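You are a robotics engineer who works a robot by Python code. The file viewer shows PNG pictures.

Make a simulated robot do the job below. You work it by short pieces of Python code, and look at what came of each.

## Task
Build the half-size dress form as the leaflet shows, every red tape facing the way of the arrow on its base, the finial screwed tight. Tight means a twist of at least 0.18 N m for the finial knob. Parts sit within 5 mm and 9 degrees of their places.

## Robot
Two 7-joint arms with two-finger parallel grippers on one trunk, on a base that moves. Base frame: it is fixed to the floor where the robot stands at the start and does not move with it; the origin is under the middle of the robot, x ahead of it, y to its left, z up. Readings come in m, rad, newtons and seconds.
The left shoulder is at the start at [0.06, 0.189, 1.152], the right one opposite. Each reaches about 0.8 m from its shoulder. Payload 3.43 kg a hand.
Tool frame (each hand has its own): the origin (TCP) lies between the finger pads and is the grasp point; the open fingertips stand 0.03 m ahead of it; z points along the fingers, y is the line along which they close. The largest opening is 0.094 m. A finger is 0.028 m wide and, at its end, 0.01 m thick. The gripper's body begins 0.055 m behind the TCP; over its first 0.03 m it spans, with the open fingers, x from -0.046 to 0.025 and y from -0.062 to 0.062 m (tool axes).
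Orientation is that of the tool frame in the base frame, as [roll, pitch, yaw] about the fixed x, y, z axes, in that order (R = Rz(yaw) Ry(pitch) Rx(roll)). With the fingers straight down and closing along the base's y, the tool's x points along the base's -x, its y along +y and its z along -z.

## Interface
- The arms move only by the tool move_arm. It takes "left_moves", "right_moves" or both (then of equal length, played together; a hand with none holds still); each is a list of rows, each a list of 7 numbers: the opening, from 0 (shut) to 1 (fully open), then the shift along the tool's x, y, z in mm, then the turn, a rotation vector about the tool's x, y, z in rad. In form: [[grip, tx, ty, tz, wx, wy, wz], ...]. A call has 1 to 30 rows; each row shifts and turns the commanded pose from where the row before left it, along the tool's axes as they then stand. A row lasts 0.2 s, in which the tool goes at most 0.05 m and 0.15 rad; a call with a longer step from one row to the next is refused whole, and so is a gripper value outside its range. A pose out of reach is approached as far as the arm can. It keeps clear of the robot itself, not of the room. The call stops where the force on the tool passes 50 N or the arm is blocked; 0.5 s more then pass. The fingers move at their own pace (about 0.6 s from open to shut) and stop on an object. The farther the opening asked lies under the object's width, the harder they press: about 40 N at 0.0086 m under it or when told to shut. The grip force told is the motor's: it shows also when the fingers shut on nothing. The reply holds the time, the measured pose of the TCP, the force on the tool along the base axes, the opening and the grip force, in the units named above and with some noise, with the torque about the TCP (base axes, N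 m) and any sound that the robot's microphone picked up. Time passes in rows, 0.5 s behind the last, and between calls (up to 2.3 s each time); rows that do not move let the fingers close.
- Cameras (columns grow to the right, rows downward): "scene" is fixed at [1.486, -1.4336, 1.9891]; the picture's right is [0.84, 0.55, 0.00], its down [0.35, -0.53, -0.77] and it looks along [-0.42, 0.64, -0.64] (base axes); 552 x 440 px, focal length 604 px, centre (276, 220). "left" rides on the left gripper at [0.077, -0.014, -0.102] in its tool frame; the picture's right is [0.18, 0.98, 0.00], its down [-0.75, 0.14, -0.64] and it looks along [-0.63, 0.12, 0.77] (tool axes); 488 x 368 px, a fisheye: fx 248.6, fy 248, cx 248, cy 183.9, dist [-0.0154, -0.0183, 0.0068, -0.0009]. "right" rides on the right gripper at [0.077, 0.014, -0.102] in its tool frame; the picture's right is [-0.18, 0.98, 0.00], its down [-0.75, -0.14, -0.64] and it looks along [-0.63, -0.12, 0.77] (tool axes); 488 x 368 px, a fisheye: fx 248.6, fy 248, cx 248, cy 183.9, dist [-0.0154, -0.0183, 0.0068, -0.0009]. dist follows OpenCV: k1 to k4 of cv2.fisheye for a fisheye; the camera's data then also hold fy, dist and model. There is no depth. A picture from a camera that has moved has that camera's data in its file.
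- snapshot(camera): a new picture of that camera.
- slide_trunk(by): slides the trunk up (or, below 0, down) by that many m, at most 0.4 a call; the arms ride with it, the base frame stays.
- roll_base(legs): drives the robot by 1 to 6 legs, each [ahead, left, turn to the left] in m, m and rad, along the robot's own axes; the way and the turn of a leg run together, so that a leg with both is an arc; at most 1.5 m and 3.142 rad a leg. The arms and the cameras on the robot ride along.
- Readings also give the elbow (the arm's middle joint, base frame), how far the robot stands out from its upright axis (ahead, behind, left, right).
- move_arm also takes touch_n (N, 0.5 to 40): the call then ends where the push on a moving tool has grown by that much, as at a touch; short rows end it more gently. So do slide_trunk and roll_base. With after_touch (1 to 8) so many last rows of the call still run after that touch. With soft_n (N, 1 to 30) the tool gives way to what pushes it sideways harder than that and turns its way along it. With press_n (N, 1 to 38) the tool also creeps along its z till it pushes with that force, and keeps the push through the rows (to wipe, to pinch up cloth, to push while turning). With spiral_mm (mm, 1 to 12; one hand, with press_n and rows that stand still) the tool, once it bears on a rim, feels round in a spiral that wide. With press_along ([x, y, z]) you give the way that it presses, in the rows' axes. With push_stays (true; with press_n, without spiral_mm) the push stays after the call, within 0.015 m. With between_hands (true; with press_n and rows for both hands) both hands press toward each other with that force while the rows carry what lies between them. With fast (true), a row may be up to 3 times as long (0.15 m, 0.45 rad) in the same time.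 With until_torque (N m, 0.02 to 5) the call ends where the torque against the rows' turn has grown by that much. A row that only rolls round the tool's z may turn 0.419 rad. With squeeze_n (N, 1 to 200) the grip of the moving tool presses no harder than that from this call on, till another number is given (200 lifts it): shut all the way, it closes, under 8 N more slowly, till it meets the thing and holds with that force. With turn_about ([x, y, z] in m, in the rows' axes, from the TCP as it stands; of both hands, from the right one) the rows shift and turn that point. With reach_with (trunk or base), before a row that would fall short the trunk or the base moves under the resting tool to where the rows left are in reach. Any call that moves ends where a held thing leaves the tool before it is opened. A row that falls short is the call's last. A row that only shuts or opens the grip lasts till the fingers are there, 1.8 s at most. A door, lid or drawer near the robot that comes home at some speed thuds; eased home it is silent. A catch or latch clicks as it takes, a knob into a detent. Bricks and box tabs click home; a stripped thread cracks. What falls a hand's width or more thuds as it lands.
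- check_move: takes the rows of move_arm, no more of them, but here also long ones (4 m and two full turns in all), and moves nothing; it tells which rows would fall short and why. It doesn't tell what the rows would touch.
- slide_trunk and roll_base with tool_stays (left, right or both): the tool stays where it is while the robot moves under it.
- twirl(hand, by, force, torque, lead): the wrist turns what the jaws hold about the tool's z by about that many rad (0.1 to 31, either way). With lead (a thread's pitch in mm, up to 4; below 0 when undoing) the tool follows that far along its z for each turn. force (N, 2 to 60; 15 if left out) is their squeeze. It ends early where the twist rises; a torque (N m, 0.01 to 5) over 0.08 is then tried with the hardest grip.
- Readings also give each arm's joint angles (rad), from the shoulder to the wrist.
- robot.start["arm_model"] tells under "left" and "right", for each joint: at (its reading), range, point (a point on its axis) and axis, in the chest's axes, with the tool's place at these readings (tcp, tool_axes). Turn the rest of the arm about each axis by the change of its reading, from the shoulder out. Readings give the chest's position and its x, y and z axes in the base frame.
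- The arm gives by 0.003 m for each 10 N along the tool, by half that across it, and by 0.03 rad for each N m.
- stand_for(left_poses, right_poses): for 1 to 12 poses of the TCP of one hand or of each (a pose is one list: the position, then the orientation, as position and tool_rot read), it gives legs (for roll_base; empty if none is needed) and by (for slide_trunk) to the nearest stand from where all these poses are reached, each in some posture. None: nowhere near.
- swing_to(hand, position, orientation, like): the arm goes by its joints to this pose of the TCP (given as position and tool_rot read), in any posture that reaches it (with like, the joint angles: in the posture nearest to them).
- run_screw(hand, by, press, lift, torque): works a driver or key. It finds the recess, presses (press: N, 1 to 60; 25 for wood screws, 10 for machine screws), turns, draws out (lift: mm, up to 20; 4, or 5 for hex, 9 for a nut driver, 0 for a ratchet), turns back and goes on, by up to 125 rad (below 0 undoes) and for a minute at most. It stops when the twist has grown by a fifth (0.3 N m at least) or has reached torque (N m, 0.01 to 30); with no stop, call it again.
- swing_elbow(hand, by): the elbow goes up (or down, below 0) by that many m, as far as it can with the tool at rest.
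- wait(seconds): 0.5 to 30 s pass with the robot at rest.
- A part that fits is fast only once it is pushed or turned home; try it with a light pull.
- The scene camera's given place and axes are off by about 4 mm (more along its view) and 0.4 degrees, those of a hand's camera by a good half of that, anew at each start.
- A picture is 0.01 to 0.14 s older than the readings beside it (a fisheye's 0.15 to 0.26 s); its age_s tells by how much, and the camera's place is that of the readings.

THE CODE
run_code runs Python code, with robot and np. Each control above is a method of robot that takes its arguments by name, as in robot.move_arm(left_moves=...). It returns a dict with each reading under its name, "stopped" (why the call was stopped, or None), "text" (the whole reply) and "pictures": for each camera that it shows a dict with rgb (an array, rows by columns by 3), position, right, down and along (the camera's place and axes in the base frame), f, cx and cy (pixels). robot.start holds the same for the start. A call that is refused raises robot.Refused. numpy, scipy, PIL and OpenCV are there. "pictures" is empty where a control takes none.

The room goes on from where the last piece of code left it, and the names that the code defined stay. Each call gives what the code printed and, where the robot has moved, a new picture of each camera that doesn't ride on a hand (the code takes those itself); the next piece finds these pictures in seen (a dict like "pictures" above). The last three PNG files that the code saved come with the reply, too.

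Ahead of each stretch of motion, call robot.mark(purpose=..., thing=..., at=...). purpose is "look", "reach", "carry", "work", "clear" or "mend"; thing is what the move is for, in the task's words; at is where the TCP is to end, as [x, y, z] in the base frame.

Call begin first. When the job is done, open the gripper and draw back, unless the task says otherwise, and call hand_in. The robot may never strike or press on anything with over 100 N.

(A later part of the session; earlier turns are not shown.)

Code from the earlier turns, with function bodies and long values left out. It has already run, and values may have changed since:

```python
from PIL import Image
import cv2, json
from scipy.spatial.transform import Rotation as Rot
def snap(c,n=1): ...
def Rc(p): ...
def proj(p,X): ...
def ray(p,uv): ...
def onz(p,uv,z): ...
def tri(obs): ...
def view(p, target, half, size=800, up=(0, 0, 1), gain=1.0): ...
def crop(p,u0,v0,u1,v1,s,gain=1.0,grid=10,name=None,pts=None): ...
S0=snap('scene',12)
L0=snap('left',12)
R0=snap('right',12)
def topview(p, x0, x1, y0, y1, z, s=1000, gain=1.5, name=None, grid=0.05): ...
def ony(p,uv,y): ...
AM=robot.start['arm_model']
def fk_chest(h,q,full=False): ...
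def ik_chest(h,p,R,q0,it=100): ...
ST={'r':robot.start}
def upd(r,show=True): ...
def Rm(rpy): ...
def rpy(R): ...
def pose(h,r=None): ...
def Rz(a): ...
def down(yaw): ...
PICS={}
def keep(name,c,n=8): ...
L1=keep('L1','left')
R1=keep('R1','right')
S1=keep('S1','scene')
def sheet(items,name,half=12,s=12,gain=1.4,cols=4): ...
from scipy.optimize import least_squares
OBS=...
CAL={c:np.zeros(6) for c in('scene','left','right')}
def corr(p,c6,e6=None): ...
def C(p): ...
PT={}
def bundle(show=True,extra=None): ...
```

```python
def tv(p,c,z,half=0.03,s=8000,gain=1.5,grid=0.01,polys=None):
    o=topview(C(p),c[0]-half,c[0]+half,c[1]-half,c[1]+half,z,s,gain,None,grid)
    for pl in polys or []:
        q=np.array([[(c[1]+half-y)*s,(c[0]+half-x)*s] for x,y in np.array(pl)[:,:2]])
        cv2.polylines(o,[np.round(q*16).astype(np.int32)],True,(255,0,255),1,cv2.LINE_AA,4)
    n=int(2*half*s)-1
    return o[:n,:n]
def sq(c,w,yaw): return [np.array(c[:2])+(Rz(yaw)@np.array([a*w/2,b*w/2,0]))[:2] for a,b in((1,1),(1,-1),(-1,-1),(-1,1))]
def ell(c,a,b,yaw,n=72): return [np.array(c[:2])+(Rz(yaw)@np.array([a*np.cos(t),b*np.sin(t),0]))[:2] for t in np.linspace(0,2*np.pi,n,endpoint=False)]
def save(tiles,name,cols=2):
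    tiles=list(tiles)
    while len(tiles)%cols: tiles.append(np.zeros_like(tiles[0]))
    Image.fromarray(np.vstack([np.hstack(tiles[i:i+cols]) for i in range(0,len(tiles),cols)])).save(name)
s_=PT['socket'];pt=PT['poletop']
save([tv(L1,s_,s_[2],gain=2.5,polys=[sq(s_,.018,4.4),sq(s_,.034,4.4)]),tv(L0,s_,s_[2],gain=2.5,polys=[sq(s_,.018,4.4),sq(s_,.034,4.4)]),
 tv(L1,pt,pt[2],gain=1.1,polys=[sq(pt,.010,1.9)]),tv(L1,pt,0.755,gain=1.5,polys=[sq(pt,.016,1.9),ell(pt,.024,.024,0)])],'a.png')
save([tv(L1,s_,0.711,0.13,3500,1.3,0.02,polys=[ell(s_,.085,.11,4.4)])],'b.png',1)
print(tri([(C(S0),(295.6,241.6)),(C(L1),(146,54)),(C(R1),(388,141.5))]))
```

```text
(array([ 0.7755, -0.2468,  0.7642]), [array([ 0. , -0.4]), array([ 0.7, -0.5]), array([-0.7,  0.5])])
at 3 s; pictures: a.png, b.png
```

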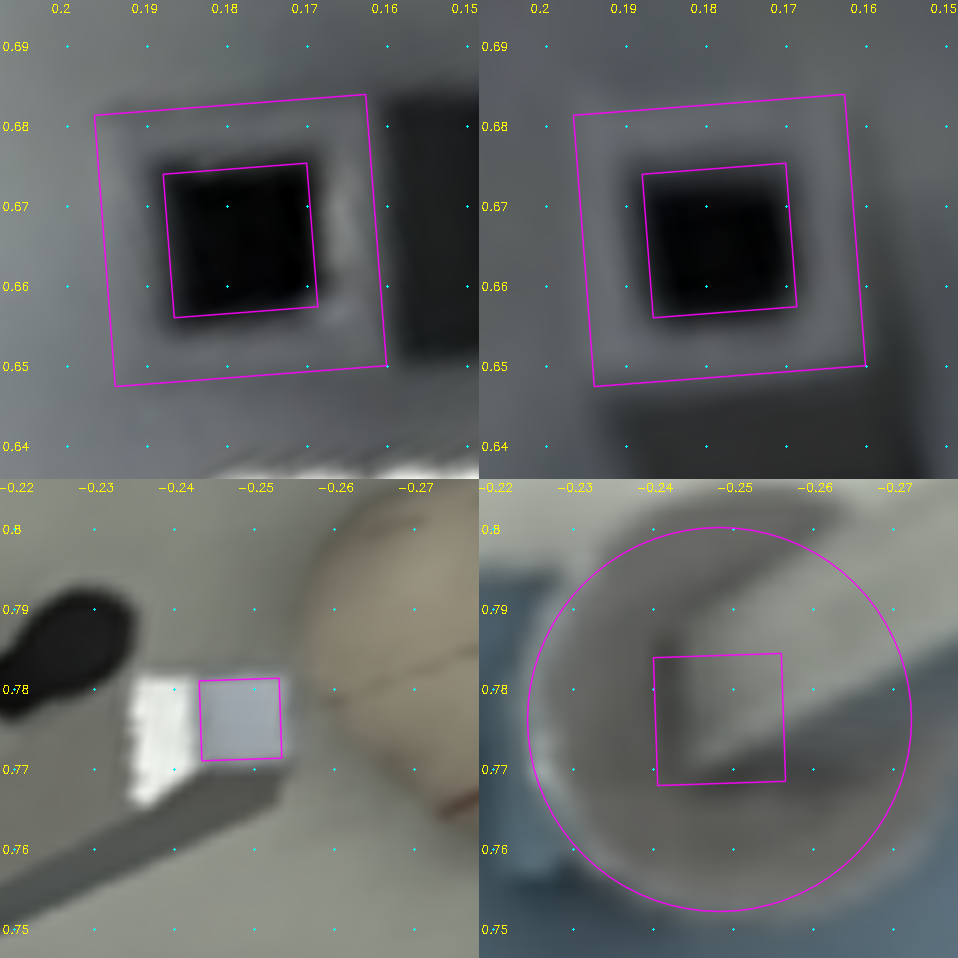

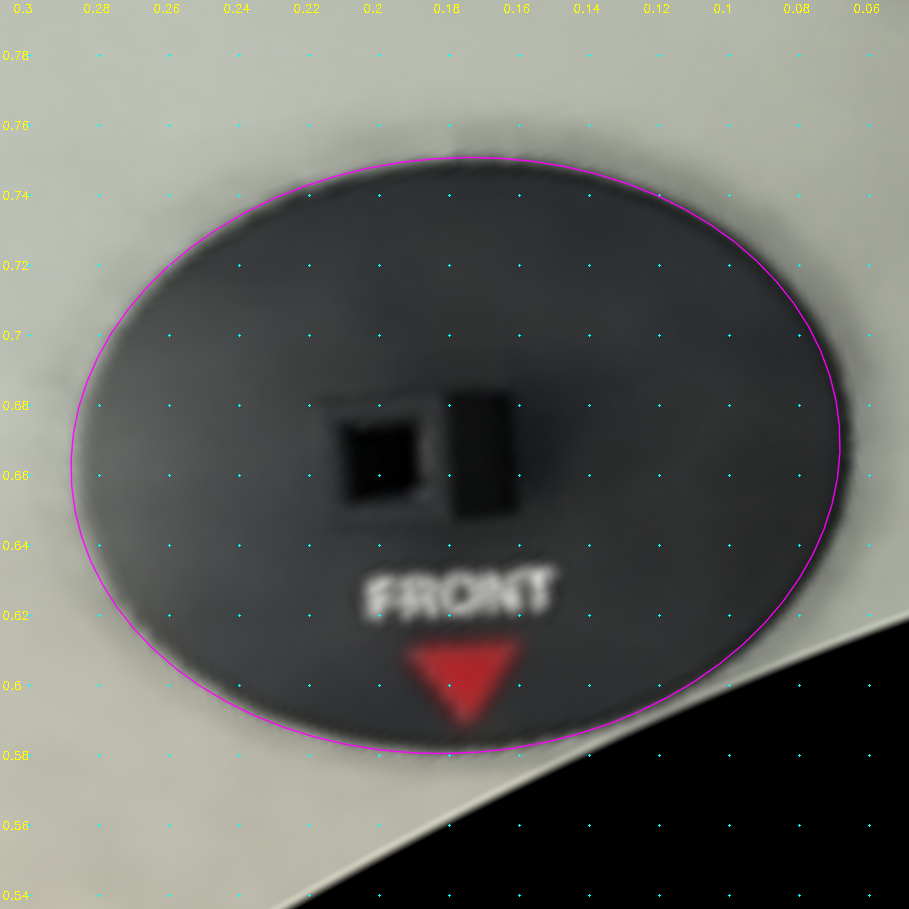

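```python
from scipy.spatial.transform import Slerp
from scipy.ndimage import gaussian_filter1d
def meas(n=6):
    rs=[robot.snapshot(camera='scene') for i in range(n)]
    r=dict(ST['r'])
    for h in('left','right'):
        if h+'_position' in rs[0]:
            r[h+'_position']=np.mean([x[h+'_position'] for x in rs],0)
            r[h+'_tool_rot']=Rot.from_euler('xyz',[x[h+'_tool_rot'] for x in rs]).mean().as_euler('xyz')
    ST['r']=r;return rs
def dense(way,rnd=0.03,N=600):
    # way: list of (p,R,g); rounded polyline
    P_=np.array([w[0] for w in way],float);Rs=Rot.from_matrix([w[1] for w in way]);G=np.array([w[2] for w in way],float)
    d=[max(np.linalg.norm(P_[i+1]-P_[i]),(Rs[i].inv()*Rs[i+1]).magnitude()/3.2,1e-4) for i in range(len(way)-1)]
    s=np.r_[0,np.cumsum(d)];t=np.linspace(0,s[-1],N)
    Pp=np.array([np.interp(t,s,P_[:,k]) for k in range(3)]).T;Q=Slerp(s,Rs)(np.clip(t,0,s[-1])).as_quat();Gg=np.interp(t,s,G)
    for i in range(1,N):
        if Q[i]@Q[i-1]<0: Q[i]*=-1
    if len(way)>2 and rnd>0:
        sg=rnd/2/(s[-1]/N);k=min(N-1,int(4*sg)+1)
        def sm(A):
            B=np.concatenate([2*A[0]-A[k:0:-1],A,2*A[-1]-A[-2:-k-2:-1]]);return gaussian_filter1d(B,sg,axis=0,mode='nearest')[k:k+N]
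        Pp=sm(Pp);Q=sm(Q)
    Pp[0]=P_[0];Pp[-1]=P_[-1]
    return Pp,Rot.from_quat(Q),Gg
def tlaw(n,ramp=2.0):
    v=np.minimum(np.minimum((np.arange(n)+.7)/ramp,(n-np.arange(n)-.5)/ramp),1);return np.r_[0,np.cumsum(v)/v.sum()]
def sample(D,n,ramp=2.0):
    Pp,Q,G=D;idx=tlaw(n,ramp)*(len(Pp)-1);ar=np.arange(len(Pp))
    idx=np.clip(idx,0,len(Pp)-1)
    return np.array([np.interp(idx,ar,Pp[:,k]) for k in range(3)]).T,Slerp(ar,Q)(idx).as_matrix(),np.interp(idx,ar,G)
def torows(Ps,Rs,G):
    return [[float(np.clip(G[i+1],0,1))]+list(map(float,Rs[i].T@(Ps[i+1]-Ps[i])*1000))+list(map(float,Rot.from_matrix(Rs[i].T@Rs[i+1]).as_rotvec())) for i in range(len(Ps)-1)]
def okrows(rows,v,w): 
    a=np.array(rows);return np.linalg.norm(a[:,1:4],axis=1).max()<=v*1000 and np.linalg.norm(a[:,4:],axis=1).max()<=w
GR={'left':1.0,'right':1.0}
def plan(ways,v=0.04,w=0.14,rnd=0.03,nmin=1,start=None):
    Ds={h:dense([(*((start or {}).get(h) or pose(h)),GR[h])]+wy,rnd) for h,wy in ways.items()}
    for n in range(nmin,200):
        rows={h:torows(*sample(D,n)) for h,D in Ds.items()}
        if all(okrows(r,v,w) for r in rows.values()): return {h+'_moves':r for h,r in rows.items()}
def brief(r):
    print('t',r['time'],'stopped',r['stopped'])
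    for h in('left','right'):
        print(h,np.array(r[h+'_position']),np.round(np.degrees(r[h+'_tool_rot']),1),'F',r[h+'_ft_force'],'T',r[h+'_ft_torque'],'gap',r[h+'_finger_gap'],r[h+'_finger_force'],'q',r[h+'_joint angles'])
    known=('time','left_','right_','trunk travel','robot x','stands out','chest')
    for l in r['text'].split('\n'):
        if not l.startswith(known): print('>>',l)
    print('base',r['robot x, y, heading'],'chest',r['chest position'])
def run(rows,**kw):
    n=len(next(iter(rows.values())));k=int(np.ceil(n/30));m=int(np.ceil(n/k))
    for i in range(0,n,m):
        r=robot.move_arm(**{a:b[i:i+m] for a,b in rows.items()},**kw);upd(r,False)
        for a,b in rows.items(): GR[a.split('_')[0]]=b[i:i+m][-1][0]
        if r['stopped']: break
    brief(r);return r
def chk(rows):
    n=len(next(iter(rows.values())));print('rows',n)
    if n>30:
        def merge(b):
            out=[];k=int(np.ceil(n/30))
            for i in range(0,n,k):
                p=np.zeros(3);R=np.eye(3)
                for r in b[i:i+k]: p=p+R@np.array(r[1:4]);R=R@Rot.from_rotvec(r[4:]).as_matrix()
                out.append([r[0]]+p.tolist()+Rot.from_matrix(R).as_rotvec().tolist())
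            return out
        rows={a:merge(b) for a,b in rows.items()}
    print(robot.check_move(**rows)['text'])
rs=meas();print(rs[0].keys());print([x.get('left_position') for x in rs])
pt=PT['poletop']
rows=plan({'left':[(np.array([pt[0],pt[1],1.075]),down(1.9),0.55),(np.array([pt[0],pt[1],1.04]),down(1.9),0.55)]})
chk(rows)
run(rows)
L2=keep('L2','left')
print(proj(C(L2),pt))
crop(L2,0,0,488,260,2.6,1.3,20,'a.png',pts=proj(C(L2),pt));
save([tv(L2,pt,pt[2],0.025,16000,gain=1.1,polys=[sq(pt,.010,1.9)])],'b.png',1)
```

```text
dict_keys(['stopped', 'text', 'taken', 'pictures'])
[None, None, None, None, None, None]
rows 8
left hand would fall short: row 4, 5 (row 4: joint 6 at its end (1 is at the shoulder); short by 0.024 m and 0.0 rad; the last pose is in reach with the trunk moved by 0.05 m; with reach_with the robot looks for a place from which the rows are in reach)
t 4.2 stopped None
left [ 0.7692 -0.1622  1.0867] [-179.8    0.3 -179. ] F [0.6, 0.8, -0.5] T [0.01, -0.01, 0.01] gap 0.0681 0.0 q [-0.574, 0.482, 0.026, 1.665, 0.0, 0.96, 0.59]
right [ 0.5509 -0.5302  1.1064] [ 180.    -0.1 -179.9] F [0.3, 0.0, -0.2] T [0.0, 0.0, -0.01] gap 0.0939 0.0 q [1.007, -0.033, 0.096, 2.25, 0.0, 0.831, -1.007]
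>> left hand out of reach, approached as far as the arm can: row 4 (row 4: joint 3, 6 at its end (1 is at the shoulder); short by 0.013 m and 0.017 rad)
>> left joints allow a turn about the tool's z of: [3.491, -2.269]
base [0.3487, -0.1199, 0.001] chest [0.352, -0.1204, 1.1528]
[145.527  103.3409]
at 4 s; pictures: scene, a.png, b.png
```

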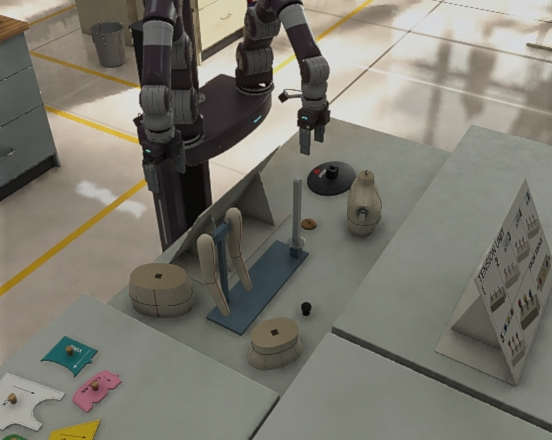

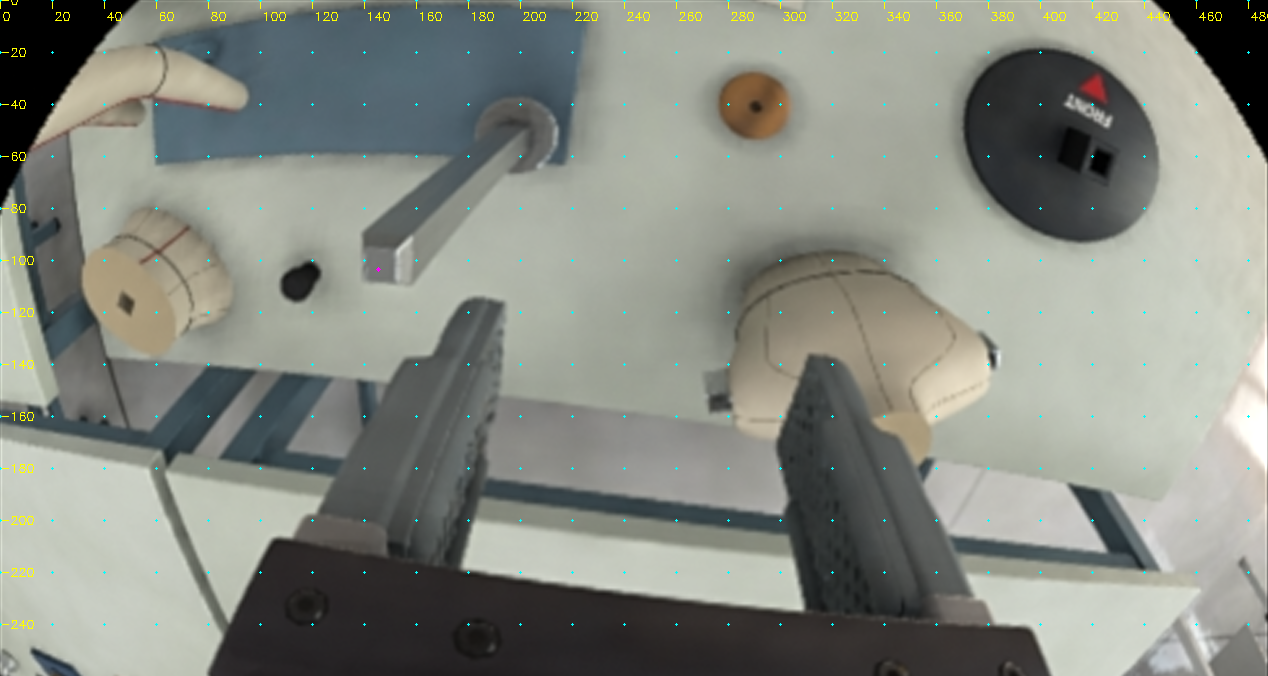

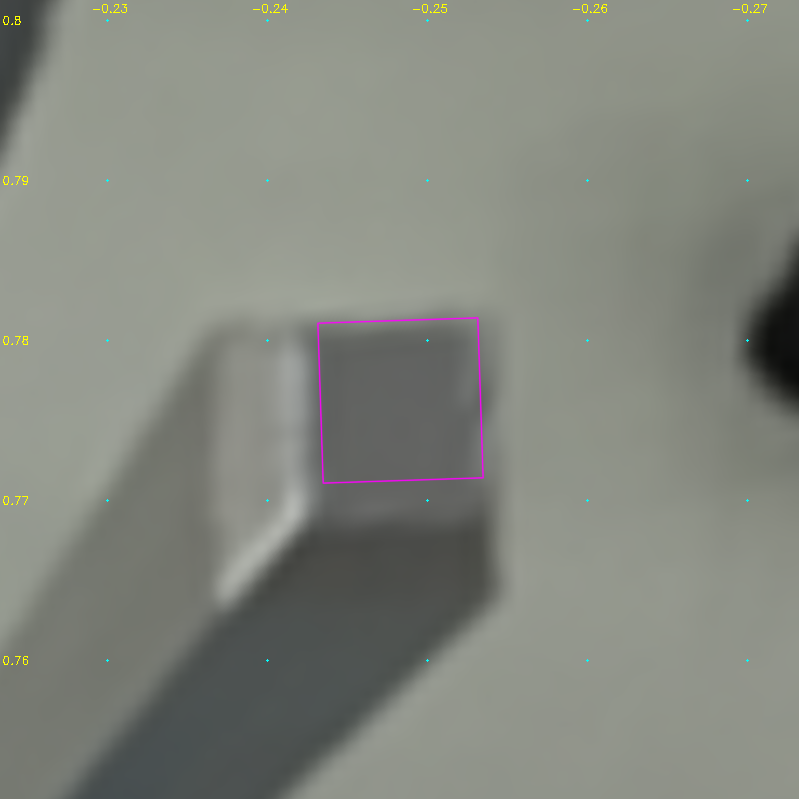

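```python
m=AM['left'];pp=np.array(m['point']);print([np.linalg.norm(pp[i+1]-pp[i]) for i in range(6)])
# planar model
def planar(q2,q3,q4,tilt):
    pass
Q2,Q3,Q4=np.meshgrid(np.linspace(-0.29,2.68,150),np.linspace(-0.43,1.63,100),np.linspace(0.06,2.54,120),indexing='ij')
p_,R_,pts,axs=fk_chest('left',[0,0,0,0,0,0,0],True);print(pts,p_,R_)
def rot(v,a): return v[0]*np.cos(a)+v[1]*np.sin(a),-v[0]*np.sin(a)+v[1]*np.cos(a)
l=[(pts[i+1]-pts[i])[[0,2]] for i in (1,2)]+[(pts[5]-pts[3])[[0,2]]];l6=(p_-pts[5])[[0,2]]
a=rot(l[0],Q2);b=rot(l[1],Q2+Q3);c=rot(l[2],Q2+Q3+Q4)
WX=a[0]+b[0]+c[0];WZ=a[1]+b[1]+c[1];SUM=Q2+Q3+Q4
for tilt in (0,15,30,45):
    tot=np.pi-np.radians(tilt);ok=(tot-SUM<0.94)&(tot-SUM>-1.98);d=rot(l6,tot)
    X=WX[ok]+d[0];Z=WZ[ok]+d[1]
    print('tilt',tilt,[(round(z,2),round(X[abs(Z-z)<.005].min(),2),round(X[abs(Z-z)<.005].max(),3)) for z in np.arange(0,-0.56,-0.05)])
```

```text
[np.float64(0.10000009999994999), np.float64(0.1587057024810388), np.float64(0.16249612303067418), np.float64(0.09331264651696468), np.float64(0.18389673732831696), np.float64(0.07000007142853498)]
[[ 0.0593  0.1897 -0.0997]
 [ 0.0592  0.1898  0.0003]
 [ 0.0591  0.1899  0.159 ]
 [ 0.0936  0.19    0.3178]
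 [ 0.0588  0.19    0.4043]
 [ 0.0588  0.1902  0.5882]
 [ 0.0587  0.1903  0.6582]] [0.0587 0.1904 0.7932] [[ 1.     -0.0001 -0.0006]
 [ 0.0001  1.      0.0007]
 [ 0.0006 -0.0007  1.    ]]
Traceback (most recent call last):
  File "code15", line 15, in <module>
    print('tilt',tilt,[(round(z,2),round(X[abs(Z-z)<.005].min(),2),round(X[abs(Z-z)<.005].max(),3)) for z in np.arange(0,-0.56,-0.05)])
                                         ~~~~~~~~~~~~~~~~~~~~^^
ValueError: zero-size array to reduction operation minimum which has no identity
at 4 s; pictures: none, as the robot has not moved
```

```python
for tilt in (0,15,30,45):
    tot=np.pi-np.radians(tilt);ok=(tot-SUM<0.94)&(tot-SUM>-1.98);d=rot(l6,tot)
    X=WX[ok]+d[0];Z=WZ[ok]+d[1]
    print('tilt',tilt,' '.join(f'{z:.2f}:[{X[abs(Z-z)<.005].min():.2f},{X[abs(Z-z)<.005].max():.3f}]' for z in np.arange(0,-0.6,-0.05) if (abs(Z-z)<.005).any()))
OBS['poletop']['L2']=tuple(proj(C(L2),pt+[-0.0012,0,0]))
sheet([(L2,proj(C(L2),PT[k]),2 if k in('socket',) else 1.4) for k in ['socket','arrow','cap','waist','poletop','rack2','rack3','finial']],'a.png')
print({k:proj(C(L2),PT[k]) for k in ['socket','arrow','cap','waist','poletop','rack2','rack3','finial']})
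```

```text
tilt 0 -0.05:[0.18,0.392] -0.10:[0.17,0.458] -0.15:[0.15,0.503] -0.20:[-0.08,0.529] -0.25:[-0.11,0.549] -0.30:[-0.35,0.557] -0.35:[-0.36,0.559] -0.40:[-0.36,0.554] -0.45:[-0.35,0.540] -0.50:[-0.34,0.518] -0.55:[-0.32,0.487]
tilt 15 0.00:[0.22,0.507] -0.05:[0.23,0.558] -0.10:[0.22,0.596] -0.15:[0.20,0.620] -0.20:[-0.03,0.632] -0.25:[-0.03,0.639] -0.30:[-0.06,0.637] -0.35:[-0.11,0.628] -0.40:[-0.31,0.613] -0.45:[-0.30,0.593] -0.50:[-0.28,0.567] -0.55:[-0.26,0.535]
tilt 30 0.00:[0.28,0.649] -0.05:[0.28,0.673] -0.10:[0.26,0.689] -0.15:[0.24,0.696] -0.20:[0.03,0.696] -0.25:[0.03,0.692] -0.30:[0.02,0.685] -0.35:[0.00,0.672] -0.40:[-0.05,0.655] -0.45:[-0.24,0.632] -0.50:[-0.22,0.604] -0.55:[-0.20,0.569]
tilt 45 0.00:[0.32,0.722] -0.05:[0.31,0.732] -0.10:[0.29,0.738] -0.15:[0.25,0.739] -0.20:[0.08,0.737] -0.25:[0.10,0.730] -0.30:[0.10,0.720] -0.35:[0.09,0.704] -0.40:[0.06,0.684] -0.45:[-0.17,0.657] -0.50:[-0.17,0.624] -0.55:[-0.13,0.584]
{'socket': array([423.1294,  63.1864]), 'arrow': array([421.0437,  34.5615]), 'cap': array([290.2913,  41.1777]), 'waist': array([ 49.1376, 115.802 ]), 'poletop': array([145.527 , 103.3409]), 'rack2': array([60.7608, 62.2005]), 'rack3': array([217.0321,  63.3421]), 'finial': array([113.7538, 109.3684])}
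at 4 s; pictures: a.png
```

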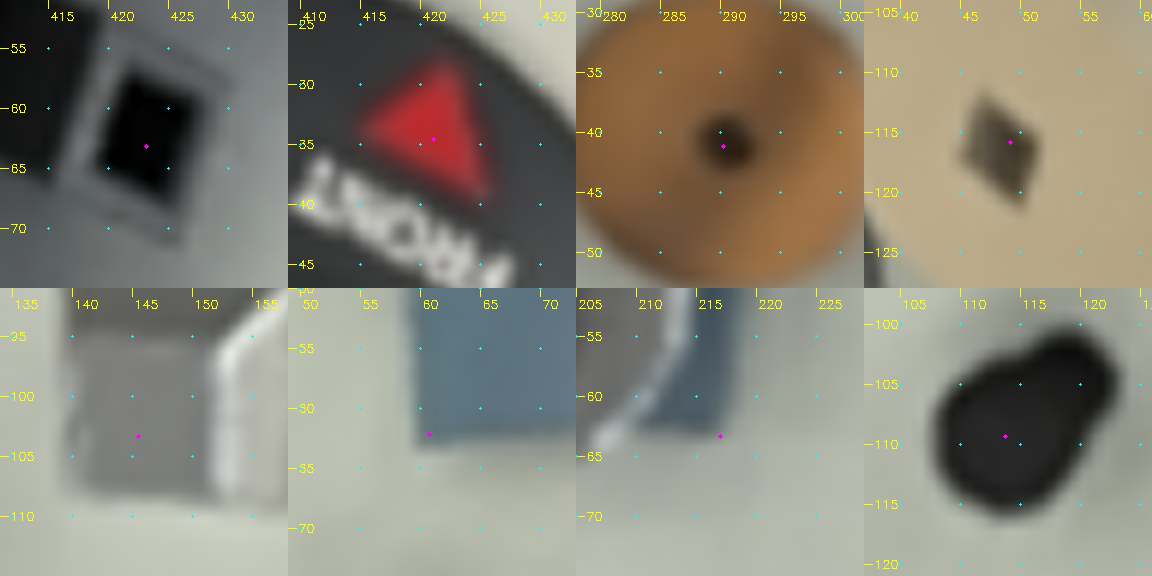

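```python
import re
for k,uv in dict(socket=(423.0,62.2),arrow=(420.8,34.2),cap=(290.4,40.9),waist=(48.4,116.0),poletop=(146.3,102.2),rack2=(59.8,63.5),rack3=(217.5,63.0),finial=(113.7,109.5)).items(): OBS[k]['L2']=uv
src_noise=0.002
def bundle(show=True,extra=None):
    names=list(OBS);pn=sorted({k for o in OBS.values() for k in o if 'hand' in PICS[k]})
    X0=[PT[n] if n in PT else tri([(C(PICS[k]),uv[:2]) for k,uv in OBS[n].items()])[0] for n in names]
    x0=np.r_[CAL['scene'],CAL['left'],CAL['right'],np.ravel([PICS[k].get('e',np.zeros(6)) for k in pn]),np.ravel(X0)]
    def un(x):
        cal=dict(zip(('scene','left','right'),x[:18].reshape(3,6)));e=dict(zip(pn,x[18:18+6*len(pn)].reshape(-1,6)))
        return cal,e,dict(zip(names,x[18+6*len(pn):].reshape(-1,3)))
    def res(x,rep=False):
        cal,e,X=un(x);o=[]
        o+=list(cal['scene']/np.r_[.003,.003,.006,[.005]*3])
        for h in('left','right'): o+=list(cal[h]/np.r_[.002,.002,.003,[.003]*3])
        for k in pn: o+=list(e[k]/np.r_[[.0005]*3,[src_noise]*3])
        cp={k:corr(PICS[k],cal[PICS[k].get('hand','scene')],e.get(k)) for k in {k for o_ in OBS.values() for k in o_}}
        for n in names:
            rr={k:proj(cp[k],X[n])-np.array(uv[:2]) for k,uv in OBS[n].items()}
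            for k,v in rr.items(): o+=list(v/(OBS[n][k][2] if len(OBS[n][k])>2 else 0.3))
            if rep: print(n,X[n],{k:tuple(np.round(v,1).tolist()) for k,v in rr.items()})
        if extra: o+=list(extra(cal,X))
        return np.array(o)
    s=least_squares(res,x0,x_scale=0.001,loss='soft_l1',f_scale=2)
    cal,e,X=un(s.x);CAL.update(cal);PT.update(X)
    for k in pn: PICS[k]['e']=e[k]
    if show:
        res(s.x,True);print(CAL);print({k:np.round(e[k]*1000,1) for k in pn[-40:]})
def C(p): return corr(p,CAL[p.get('hand','scene')],p.get('e'))
bundle()
def chk(rows):
    n=len(next(iter(rows.values())))
    if n>30:
        def merge(b):
            out=[];k=int(np.ceil(n/30))
            for i in range(0,n,k):
                p=np.zeros(3);R=np.eye(3)
                for r in b[i:i+k]: p=p+R@np.array(r[1:4]);R=R@Rot.from_rotvec(r[4:]).as_matrix()
                out.append([r[0]]+p.tolist()+Rot.from_matrix(R).as_rotvec().tolist())
            return out
        rows={a:merge(b) for a,b in rows.items()}
    t=robot.check_move(**rows)['text'];print('rows',n,t);return 'short' not in t
def go(ways,v=0.04,w=0.14,rnd=0.03,nmin=1,**kw):
    rows=plan(ways,v,w,rnd,nmin)
    if not chk(rows): raise RuntimeError('would fall short')
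    return run(rows,**kw)
robot.mark(purpose='reach',thing='pole',at=[0.776,-0.248,0.97])
brief(upd(robot.slide_trunk(by=0.10,tool_stays='left'),False))
GR['left']=0.72
pt=PT['poletop']
rows=plan({'left':[(np.array([pt[0],pt[1],1.07]),down(1.9),0.5),(np.array([pt[0],pt[1],1.03]),down(1.9),0.5)]})
print(robot.check_move(**rows)['text'])
```

```text
socket [0.665  0.1772 0.7504] {'S0': (-0.2, 0.0), 'L0': (0.0, 0.0), 'L1': (-0.0, -0.1), 'R0': (-0.0, -0.1), 'L2': (0.0, 0.2)}
arrow [0.604  0.1727 0.7157] {'S0': (0.1, -0.2), 'L0': (-0.1, -0.1), 'L1': (0.0, 0.2), 'R0': (-0.1, 0.0), 'L2': (0.0, -0.2)}
cap [ 0.7307 -0.0929  0.713 ] {'S0': (-0.1, 0.1), 'L0': (-0.1, 0.2), 'L1': (0.3, 0.0), 'L2': (-0.1, -0.1)}
hip [ 0.56   -0.6219  0.8095] {'S0': (0.1, 0.0), 'R0': (0.2, 0.0), 'R1': (-0.2, -0.0)}
waist [ 0.9247 -0.5916  0.7809] {'S0': (-0.2, -0.0), 'L0': (0.0, -0.1), 'L1': (-0.3, 0.1), 'L2': (0.3, 0.1)}
poletop [ 0.7757 -0.2484  1.0026] {'S0': (0.1, 0.2), 'R1': (0.3, -0.2), 'L1': (-0.0, -0.2), 'L2': (-0.1, 0.3)}
stud [0.8735 0.0008 0.9233] {'S0': (0.3, -0.3), 'L1': (0.0, -0.4), 'R1': (-0.3, 0.4)}
rack1 [ 0.7005 -0.5996  0.7078] {'S0': (-0.0, 0.0), 'R1': (0.0, 0.0)}
rack2 [ 0.8179 -0.5958  0.7113] {'S0': (0.2, 0.1), 'L1': (-0.5, 0.3), 'L2': (0.2, -0.6)}
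rack3 [ 0.8041 -0.2174  0.7101] {'S0': (-0.1, -0.1), 'L1': (0.3, 0.0), 'L2': (-0.2, 0.1)}
rack4 [ 0.686  -0.2226  0.7106] {'S0': (-0.1, -0.0), 'L1': (0.0, 0.0)}
finial [ 0.9235 -0.431   0.7302] {'S0': (-0.1, -0.0), 'L1': (0.1, 0.1), 'L2': (-0.0, -0.0)}
{'scene': array([ 0.0002,  0.0009, -0.0036,  0.0045, -0.0011, -0.0007]), 'left': array([-0.0009, -0.0006, -0.0004,  0.0003, -0.0008, -0.0001]), 'right': array([ 0.0013, -0.0001, -0.0008, -0.0008, -0.001 ,  0.0007])}
{'L0': array([-0.2,  0. , -0. , -0.3, -1.2, -0.4]), 'L1': array([ 0.5, -0.4, -0.2,  0.1,  0.4, -1.5]), 'L2': array([-0.4,  0.3,  0.2,  0.3,  0.4,  1.9]), 'R0': array([ 0.1, -0. ,  0.1,  0.1,  0.6, -0.9]), 'R1': array([-0.1,  0. , -0.1, -0.5, -1.1,  1.2])}
t 6.3 stopped None
left [ 0.7682 -0.1644  1.0847] [-179.8    0.3 -179. ] F [-0.1, 0.1, 0.7] T [0.02, 0.02, 0.01] gap 0.0681 0.1 q [-0.576, 0.607, 0.126, 1.712, 0.002, 0.686, 0.59]
right [ 0.5518 -0.5307  1.2054] [ 180.    -0.1 -179.9] F [0.4, -0.3, 0.0] T [0.01, 0.02, -0.02] gap 0.0939 0.1 q [1.011, -0.026, 0.079, 2.255, 0.0, 0.836, -1.011]
base [0.3487, -0.1199, 0.001] chest [0.3523, -0.1206, 1.2505]
every row is in reach
at 6 s; pictures: scene
```

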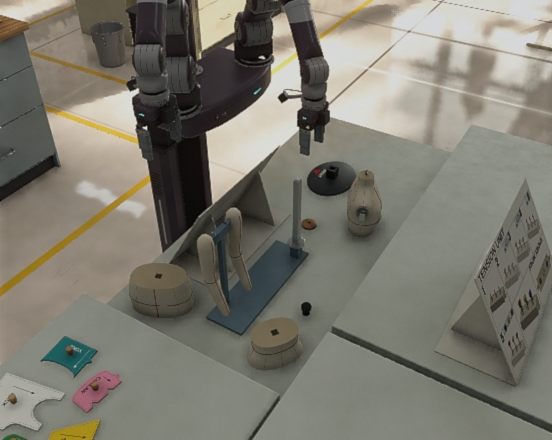

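```python
run(rows)
L3=keep('L3','left')
crop(L3,0,0,488,260,2.6,1.3,20,'a.png',pts=proj(C(L3),pt));
save([tv(L3,pt,pt[2],0.025,16000,gain=1.1,polys=[sq(pt,.012,1.9)])],'b.png',1)
```

```text
t 8.4 stopped None
left [ 0.7767 -0.2453  1.0306] [-179.9    0.3 -178. ] F [-0.6, 0.8, -0.3] T [0.0, 0.02, 0.0] gap 0.047 0.0 q [-0.712, 0.867, 0.103, 1.436, -0.003, 0.728, 0.749]
right [ 0.5523 -0.5306  1.2057] [ 180.    -0.1 -179.9] F [-0.3, 0.4, 0.1] T [-0.05, 0.02, -0.01] gap 0.0939 0.1 q [1.007, -0.028, 0.079, 2.255, 0.0, 0.838, -1.007]
>> left joints allow a turn about the tool's z of: [3.665, -2.269]
base [0.3487, -0.1199, 0.001] chest [0.3523, -0.1209, 1.2505]
at 8 s; pictures: scene, a.png, b.png
```

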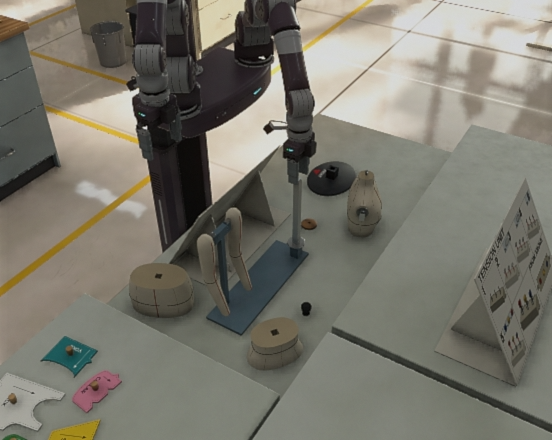

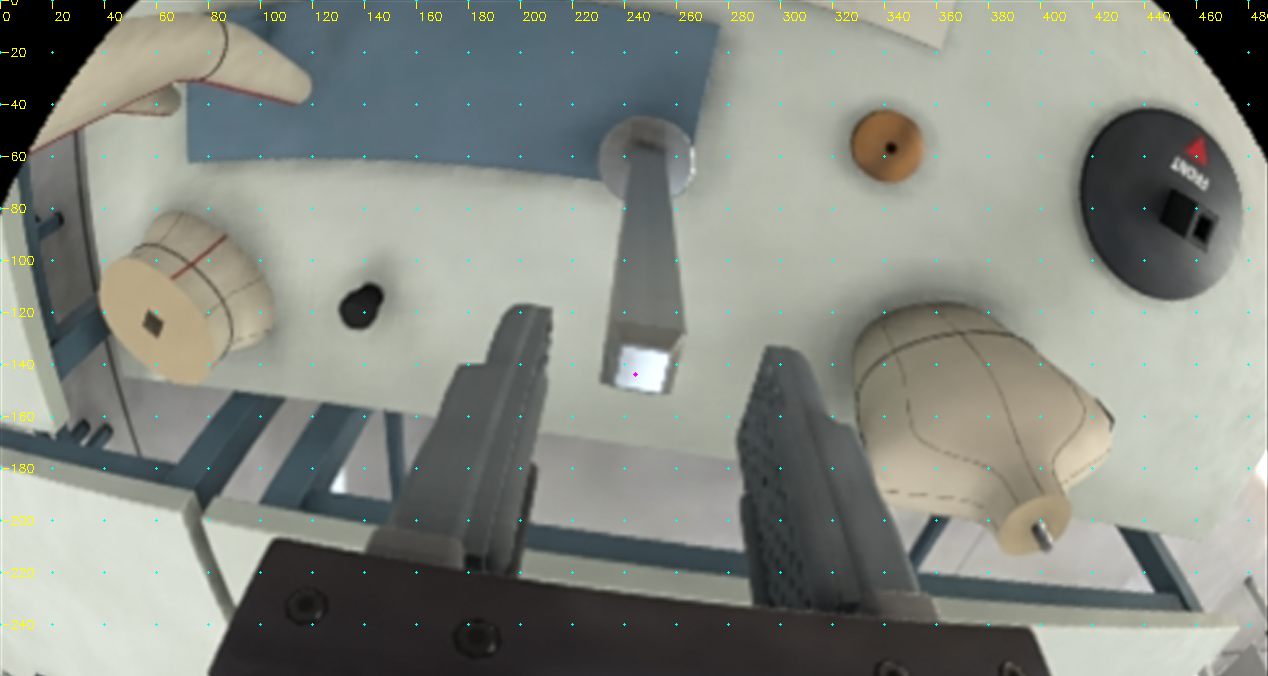

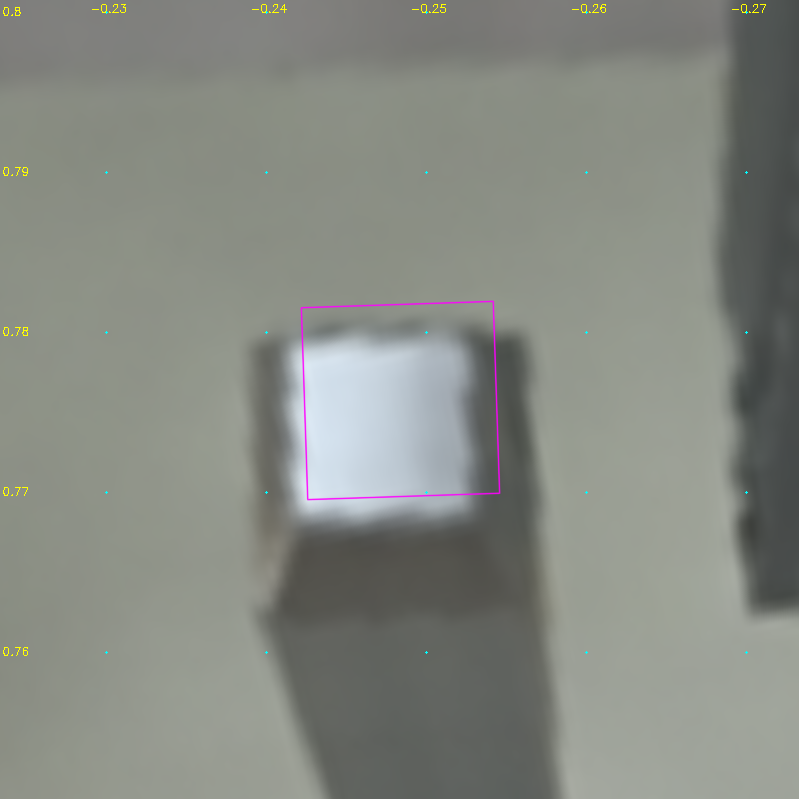

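```python
def tp(p,v):
    s=p['state'];pp,R=pose(p['hand'],s);return pp+np.array(v)@R.T
g=0.047/2
fp=[[x,y,z] for x in(0.014,-0.014) for y in (g,-g) for z in (0.03,0.02,0.0,-0.02)]
crop(L3,170,100,330,200,7,1.5,10,'a.png',pts=proj(corr(L3,CAL['left']),tp(L3,fp)));
ks=['socket','arrow','cap','waist','poletop','rack2','stud','finial']
sheet([(L3,proj(C(L3),PT[k]),2 if k in('socket',) else 1.3) for k in ks],'b.png')
print({k:proj(C(L3),PT[k]) for k in ks})
```

```text
{'socket': array([461.3435,  88.1905]), 'arrow': array([459.5883,  58.5942]), 'cap': array([341.2015,  57.3087]), 'waist': array([ 58.4139, 124.6272]), 'poletop': array([244.1686, 143.9765]), 'rack2': array([71.7151, 62.6679]), 'stud': array([400.1562, 211.2993]), 'finial': array([136.5121, 119.9402])}
at 8 s; pictures: a.png, b.png
```

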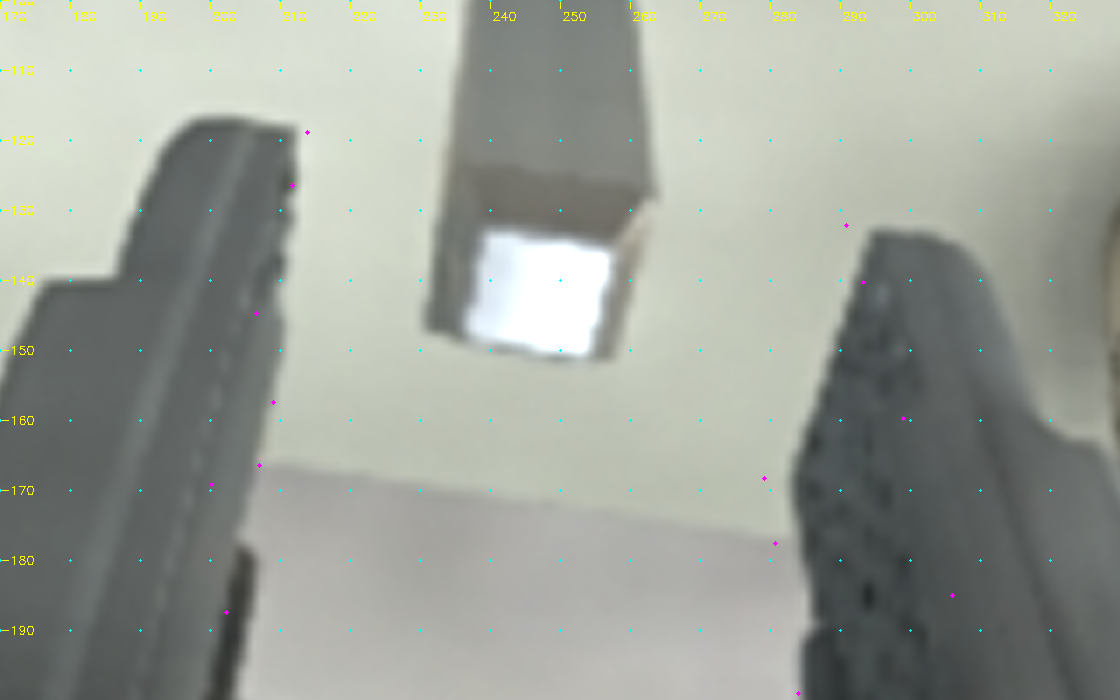

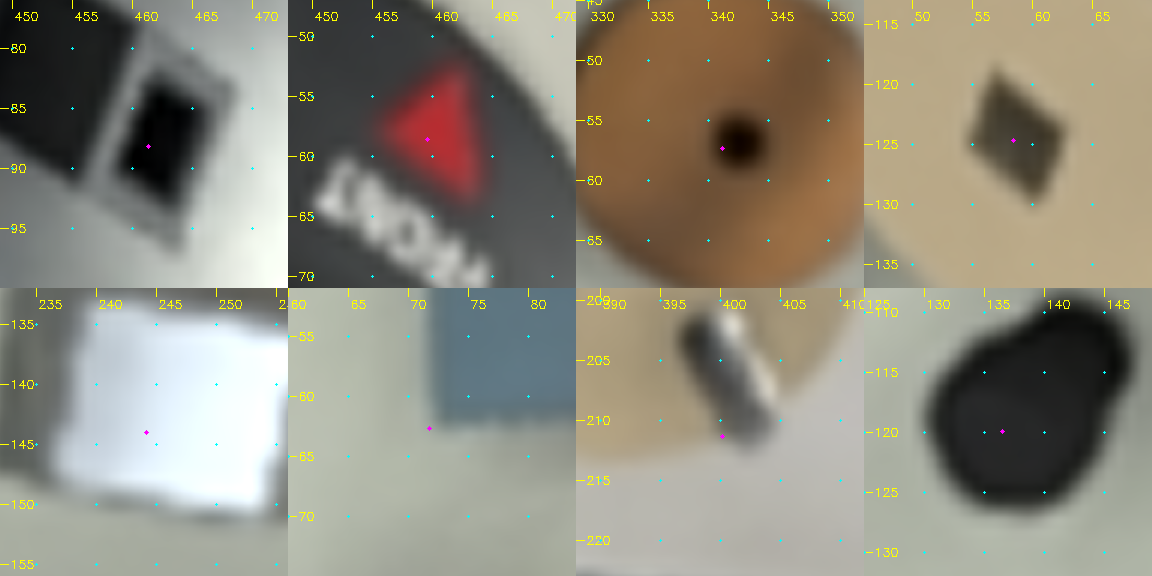

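```python
for k,uv in dict(socket=(462.7,88.0),arrow=(460.3,58.2),cap=(342.6,56.8),waist=(58.6,124.5),poletop=(246.8,142.2),rack2=(72.2,62.7),finial=(137.3,119.6)).items(): OBS[k]['L3']=uv
OBS['stud']['L3']=(402.2,210.5,0.6)
FING={'left':('L3',(212.2,118.5),(294.2,133.3))}
def extra(cal,X):
    o=[]
    for h,(k,a,b) in FING.items():
        p=PICS[k];pp,R=pose(h,p['state']);c=corr(p,cal[h]);ys=[]
        for uv in(a,b):
            d=R.T@ray(c,uv);o_=R.T@(c['position']-pp);ys.append(o_+d*(0.03-o_[2])/d[2])
        o.append((ys[0][1]+ys[1][1])/2/0.0003)
    return o
bundle(extra=extra)
pt=PT['poletop'];print(pt, onz(C(L3),(246.8,142.2),pt[2]))
r=go({'left':[(np.array([pt[0],pt[1],0.968]),down(1.9),0.5)]},v=0.025)
```

```text
socket [0.6644 0.1759 0.7522] {'S0': (-0.2, -0.0), 'L0': (0.0, 0.1), 'L1': (0.1, -0.1), 'R0': (-0.0, -0.0), 'L2': (0.2, 0.2), 'L3': (-0.3, -0.2)}
arrow [0.6037 0.1715 0.717 ] {'S0': (0.1, -0.1), 'L0': (-0.1, -0.2), 'L1': (0.0, 0.3), 'R0': (-0.2, 0.0), 'L2': (0.0, -0.2), 'L3': (0.1, -0.0)}
cap [ 0.7298 -0.0934  0.7145] {'S0': (-0.1, 0.0), 'L0': (-0.1, 0.2), 'L1': (0.3, -0.0), 'L2': (-0.0, -0.1), 'L3': (-0.1, 0.0)}
hip [ 0.5594 -0.6217  0.8105] {'S0': (0.1, 0.0), 'R0': (0.2, 0.0), 'R1': (-0.2, -0.0)}
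waist [ 0.9235 -0.5917  0.7817] {'S0': (-0.3, 0.0), 'L0': (0.0, -0.1), 'L1': (-0.4, 0.2), 'L2': (0.2, 0.2), 'L3': (0.2, -0.1)}
poletop [ 0.7749 -0.2485  1.003 ] {'S0': (0.2, 0.3), 'R1': (0.3, -0.3), 'L1': (-0.0, -0.4), 'L2': (-0.0, 0.0), 'L3': (-0.1, 0.2)}
stud [0.8723 0.     0.924 ] {'S0': (0.2, -0.3), 'L1': (0.1, -0.4), 'R1': (-0.3, 0.4), 'L3': (-0.3, 0.3)}
rack1 [ 0.6997 -0.5994  0.7089] {'S0': (-0.0, 0.0), 'R1': (0.0, 0.0)}
rack2 [ 0.8171 -0.5956  0.7123] {'S0': (0.3, 0.1), 'L1': (-0.5, 0.5), 'L2': (0.1, -0.4), 'L3': (0.0, -0.2)}
rack3 [ 0.803  -0.2177  0.7111] {'S0': (-0.1, -0.1), 'L1': (0.3, 0.0), 'L2': (-0.2, 0.1)}
rack4 [ 0.6851 -0.2229  0.7116] {'S0': (-0.0, -0.0), 'L1': (0.0, 0.0)}
finial [ 0.9223 -0.431   0.7309] {'S0': (-0.1, 0.0), 'L1': (0.1, 0.1), 'L2': (-0.0, 0.0), 'L3': (0.0, -0.0)}
{'scene': array([-0.0002,  0.0011, -0.0017,  0.0051, -0.0013, -0.0005]), 'left': array([-0.0015, -0.0004, -0.0003,  0.0013, -0.0017,  0.0004]), 'right': array([ 0.0013, -0.0002, -0.0012, -0.0012, -0.0011,  0.0008])}
{'L0': array([-0.1,  0.1, -0. , -1.2, -1.1, -0.3]), 'L1': array([ 0.8, -0.7, -0.4,  0.4,  0.8, -1.8]), 'L2': array([-0.1,  0.1, -0.1,  0.7,  1.1,  1.8]), 'L3': array([-0.6,  0.4,  0.5,  0.6, -1.6,  0.5]), 'R0': array([ 0.1,  0. ,  0.1, -0.3,  0.5, -0.4]), 'R1': array([-0.1, -0.1, -0.2, -0.2, -1. ,  0.8])}
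[ 0.7749 -0.2485  1.003 ] [ 0.7748 -0.2484  1.003 ]
rows 4 every row is in reach
t 9.7 stopped None
left [ 0.7747 -0.2486  0.9683] [-179.7   -0.3 -178. ] F [-0.4, 0.3, 0.2] T [0.01, -0.02, 0.02] gap 0.047 0.0 q [-0.717, 1.0, 0.141, 1.363, 0.01, 0.637, 0.744]
right [ 0.5522 -0.5305  1.2057] [ 180.    -0.1 -179.9] F [0.4, 0.2, 0.4] T [0.01, 0.04, -0.02] gap 0.0939 0.1 q [1.007, -0.028, 0.077, 2.255, 0.0, 0.838, -1.007]
>> left joints allow a turn about the tool's z of: [3.665, -2.269]
base [0.3487, -0.1199, 0.001] chest [0.3523, -0.1209, 1.2506]
at 10 s; pictures: scene
```

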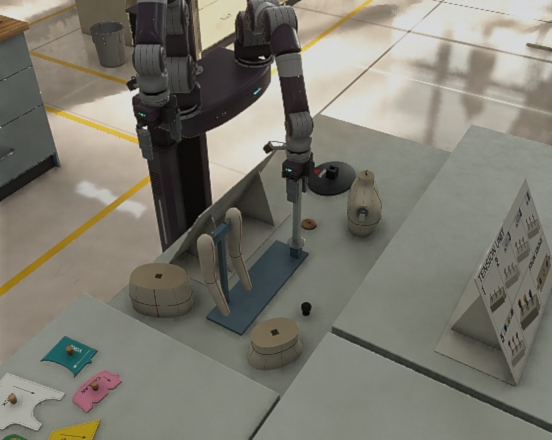

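```python
def grip(hs,g,n=1,**kw):
    if isinstance(hs,str): hs=[hs]
    return run({h+'_moves':[[g,0,0,0,0,0,0]]*n for h in hs},**kw)
r=grip('left',0.0)
L4=keep('L4','left')
crop(L4,150,30,350,260,4,1.3,20,'a.png');
```

```text
t 14.8 stopped None
left [ 0.7751 -0.2485  0.9683] [-179.9    0.1 -178.1] F [1.4, 0.1, -0.3] T [0.04, -0.24, 0.0] gap 0.0185 39.8 q [-0.719, 0.997, 0.143, 1.367, 0.0, 0.632, 0.752]
right [ 0.5526 -0.5311  1.2048] [ 180.    -0.1 -179.9] F [1.1, -1.1, -0.4] T [0.0, -0.01, -0.01] gap 0.0939 0.1 q [1.007, -0.028, 0.077, 2.255, 0.0, 0.838, -1.007]
>> left joints allow a turn about the tool's z of: [3.665, -2.269]
base [0.3487, -0.1199, 0.001] chest [0.3526, -0.121, 1.2505]
at 15 s; pictures: scene, a.png
```

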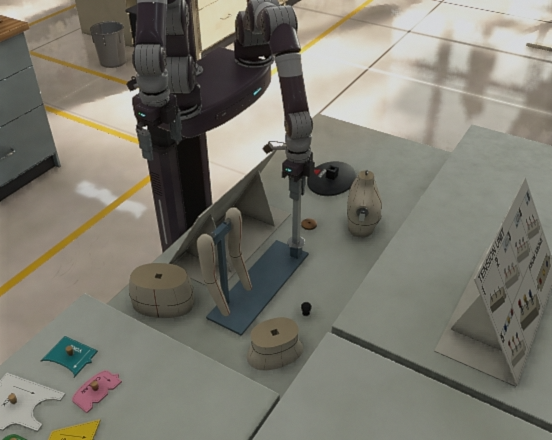

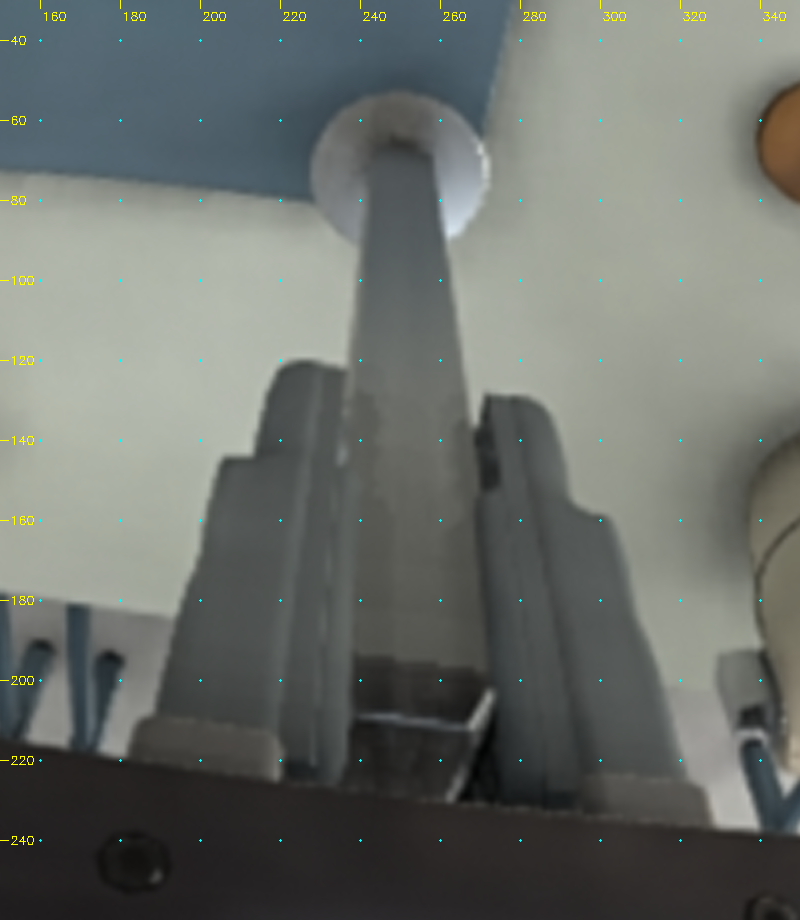

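```python
p0,R0_=pose('left');s_=PT['socket']
robot.mark(purpose='carry',thing='pole',at=[float(s_[0]),float(s_[1]),0.965])
r=go({'left':[(p0+[0,0,0.075],R0_,0),(np.array([0.73,-0.05,1.05]),down(3),0),(np.array([s_[0],s_[1],1.04]),down(4.4),0),(np.array([s_[0],s_[1],1.025]),down(4.4),0)]},v=0.035,rnd=0.015)
L5=keep('L5','left');S5=keep('S5','scene');R5=keep('R5','right')
crop(L5,150,0,350,160,6,1.6,10,'a.png');crop(S5,300,110,370,200,10,1.6,10,'b.png');crop(R5,330,40,488,220,5,1.4,10,'c.png');
```

```text
rows 17 every row is in reach
t 19.8 stopped None
left [0.6635 0.1749 1.0261] [ 179.9   -0.2 -175.4] F [0.0, 0.2, -0.9] T [0.02, 0.0, 0.0] gap 0.0185 40.2 q [0.396, 0.346, 0.443, 2.171, -0.012, 0.182, -0.304]
right [ 0.5528 -0.5307  1.2055] [-180.    -0.1 -179.9] F [-0.3, 0.0, -0.8] T [-0.01, 0.0, -0.01] gap 0.0939 0.1 q [1.009, -0.021, 0.086, 2.26, 0.0, 0.819, -1.009]
>> left joints allow a turn about the tool's z of: [2.618, -3.316]
base [0.3487, -0.1199, 0.001] chest [0.3522, -0.1206, 1.2548]
at 21 s; pictures: scene, a.png, b.png, c.png
```

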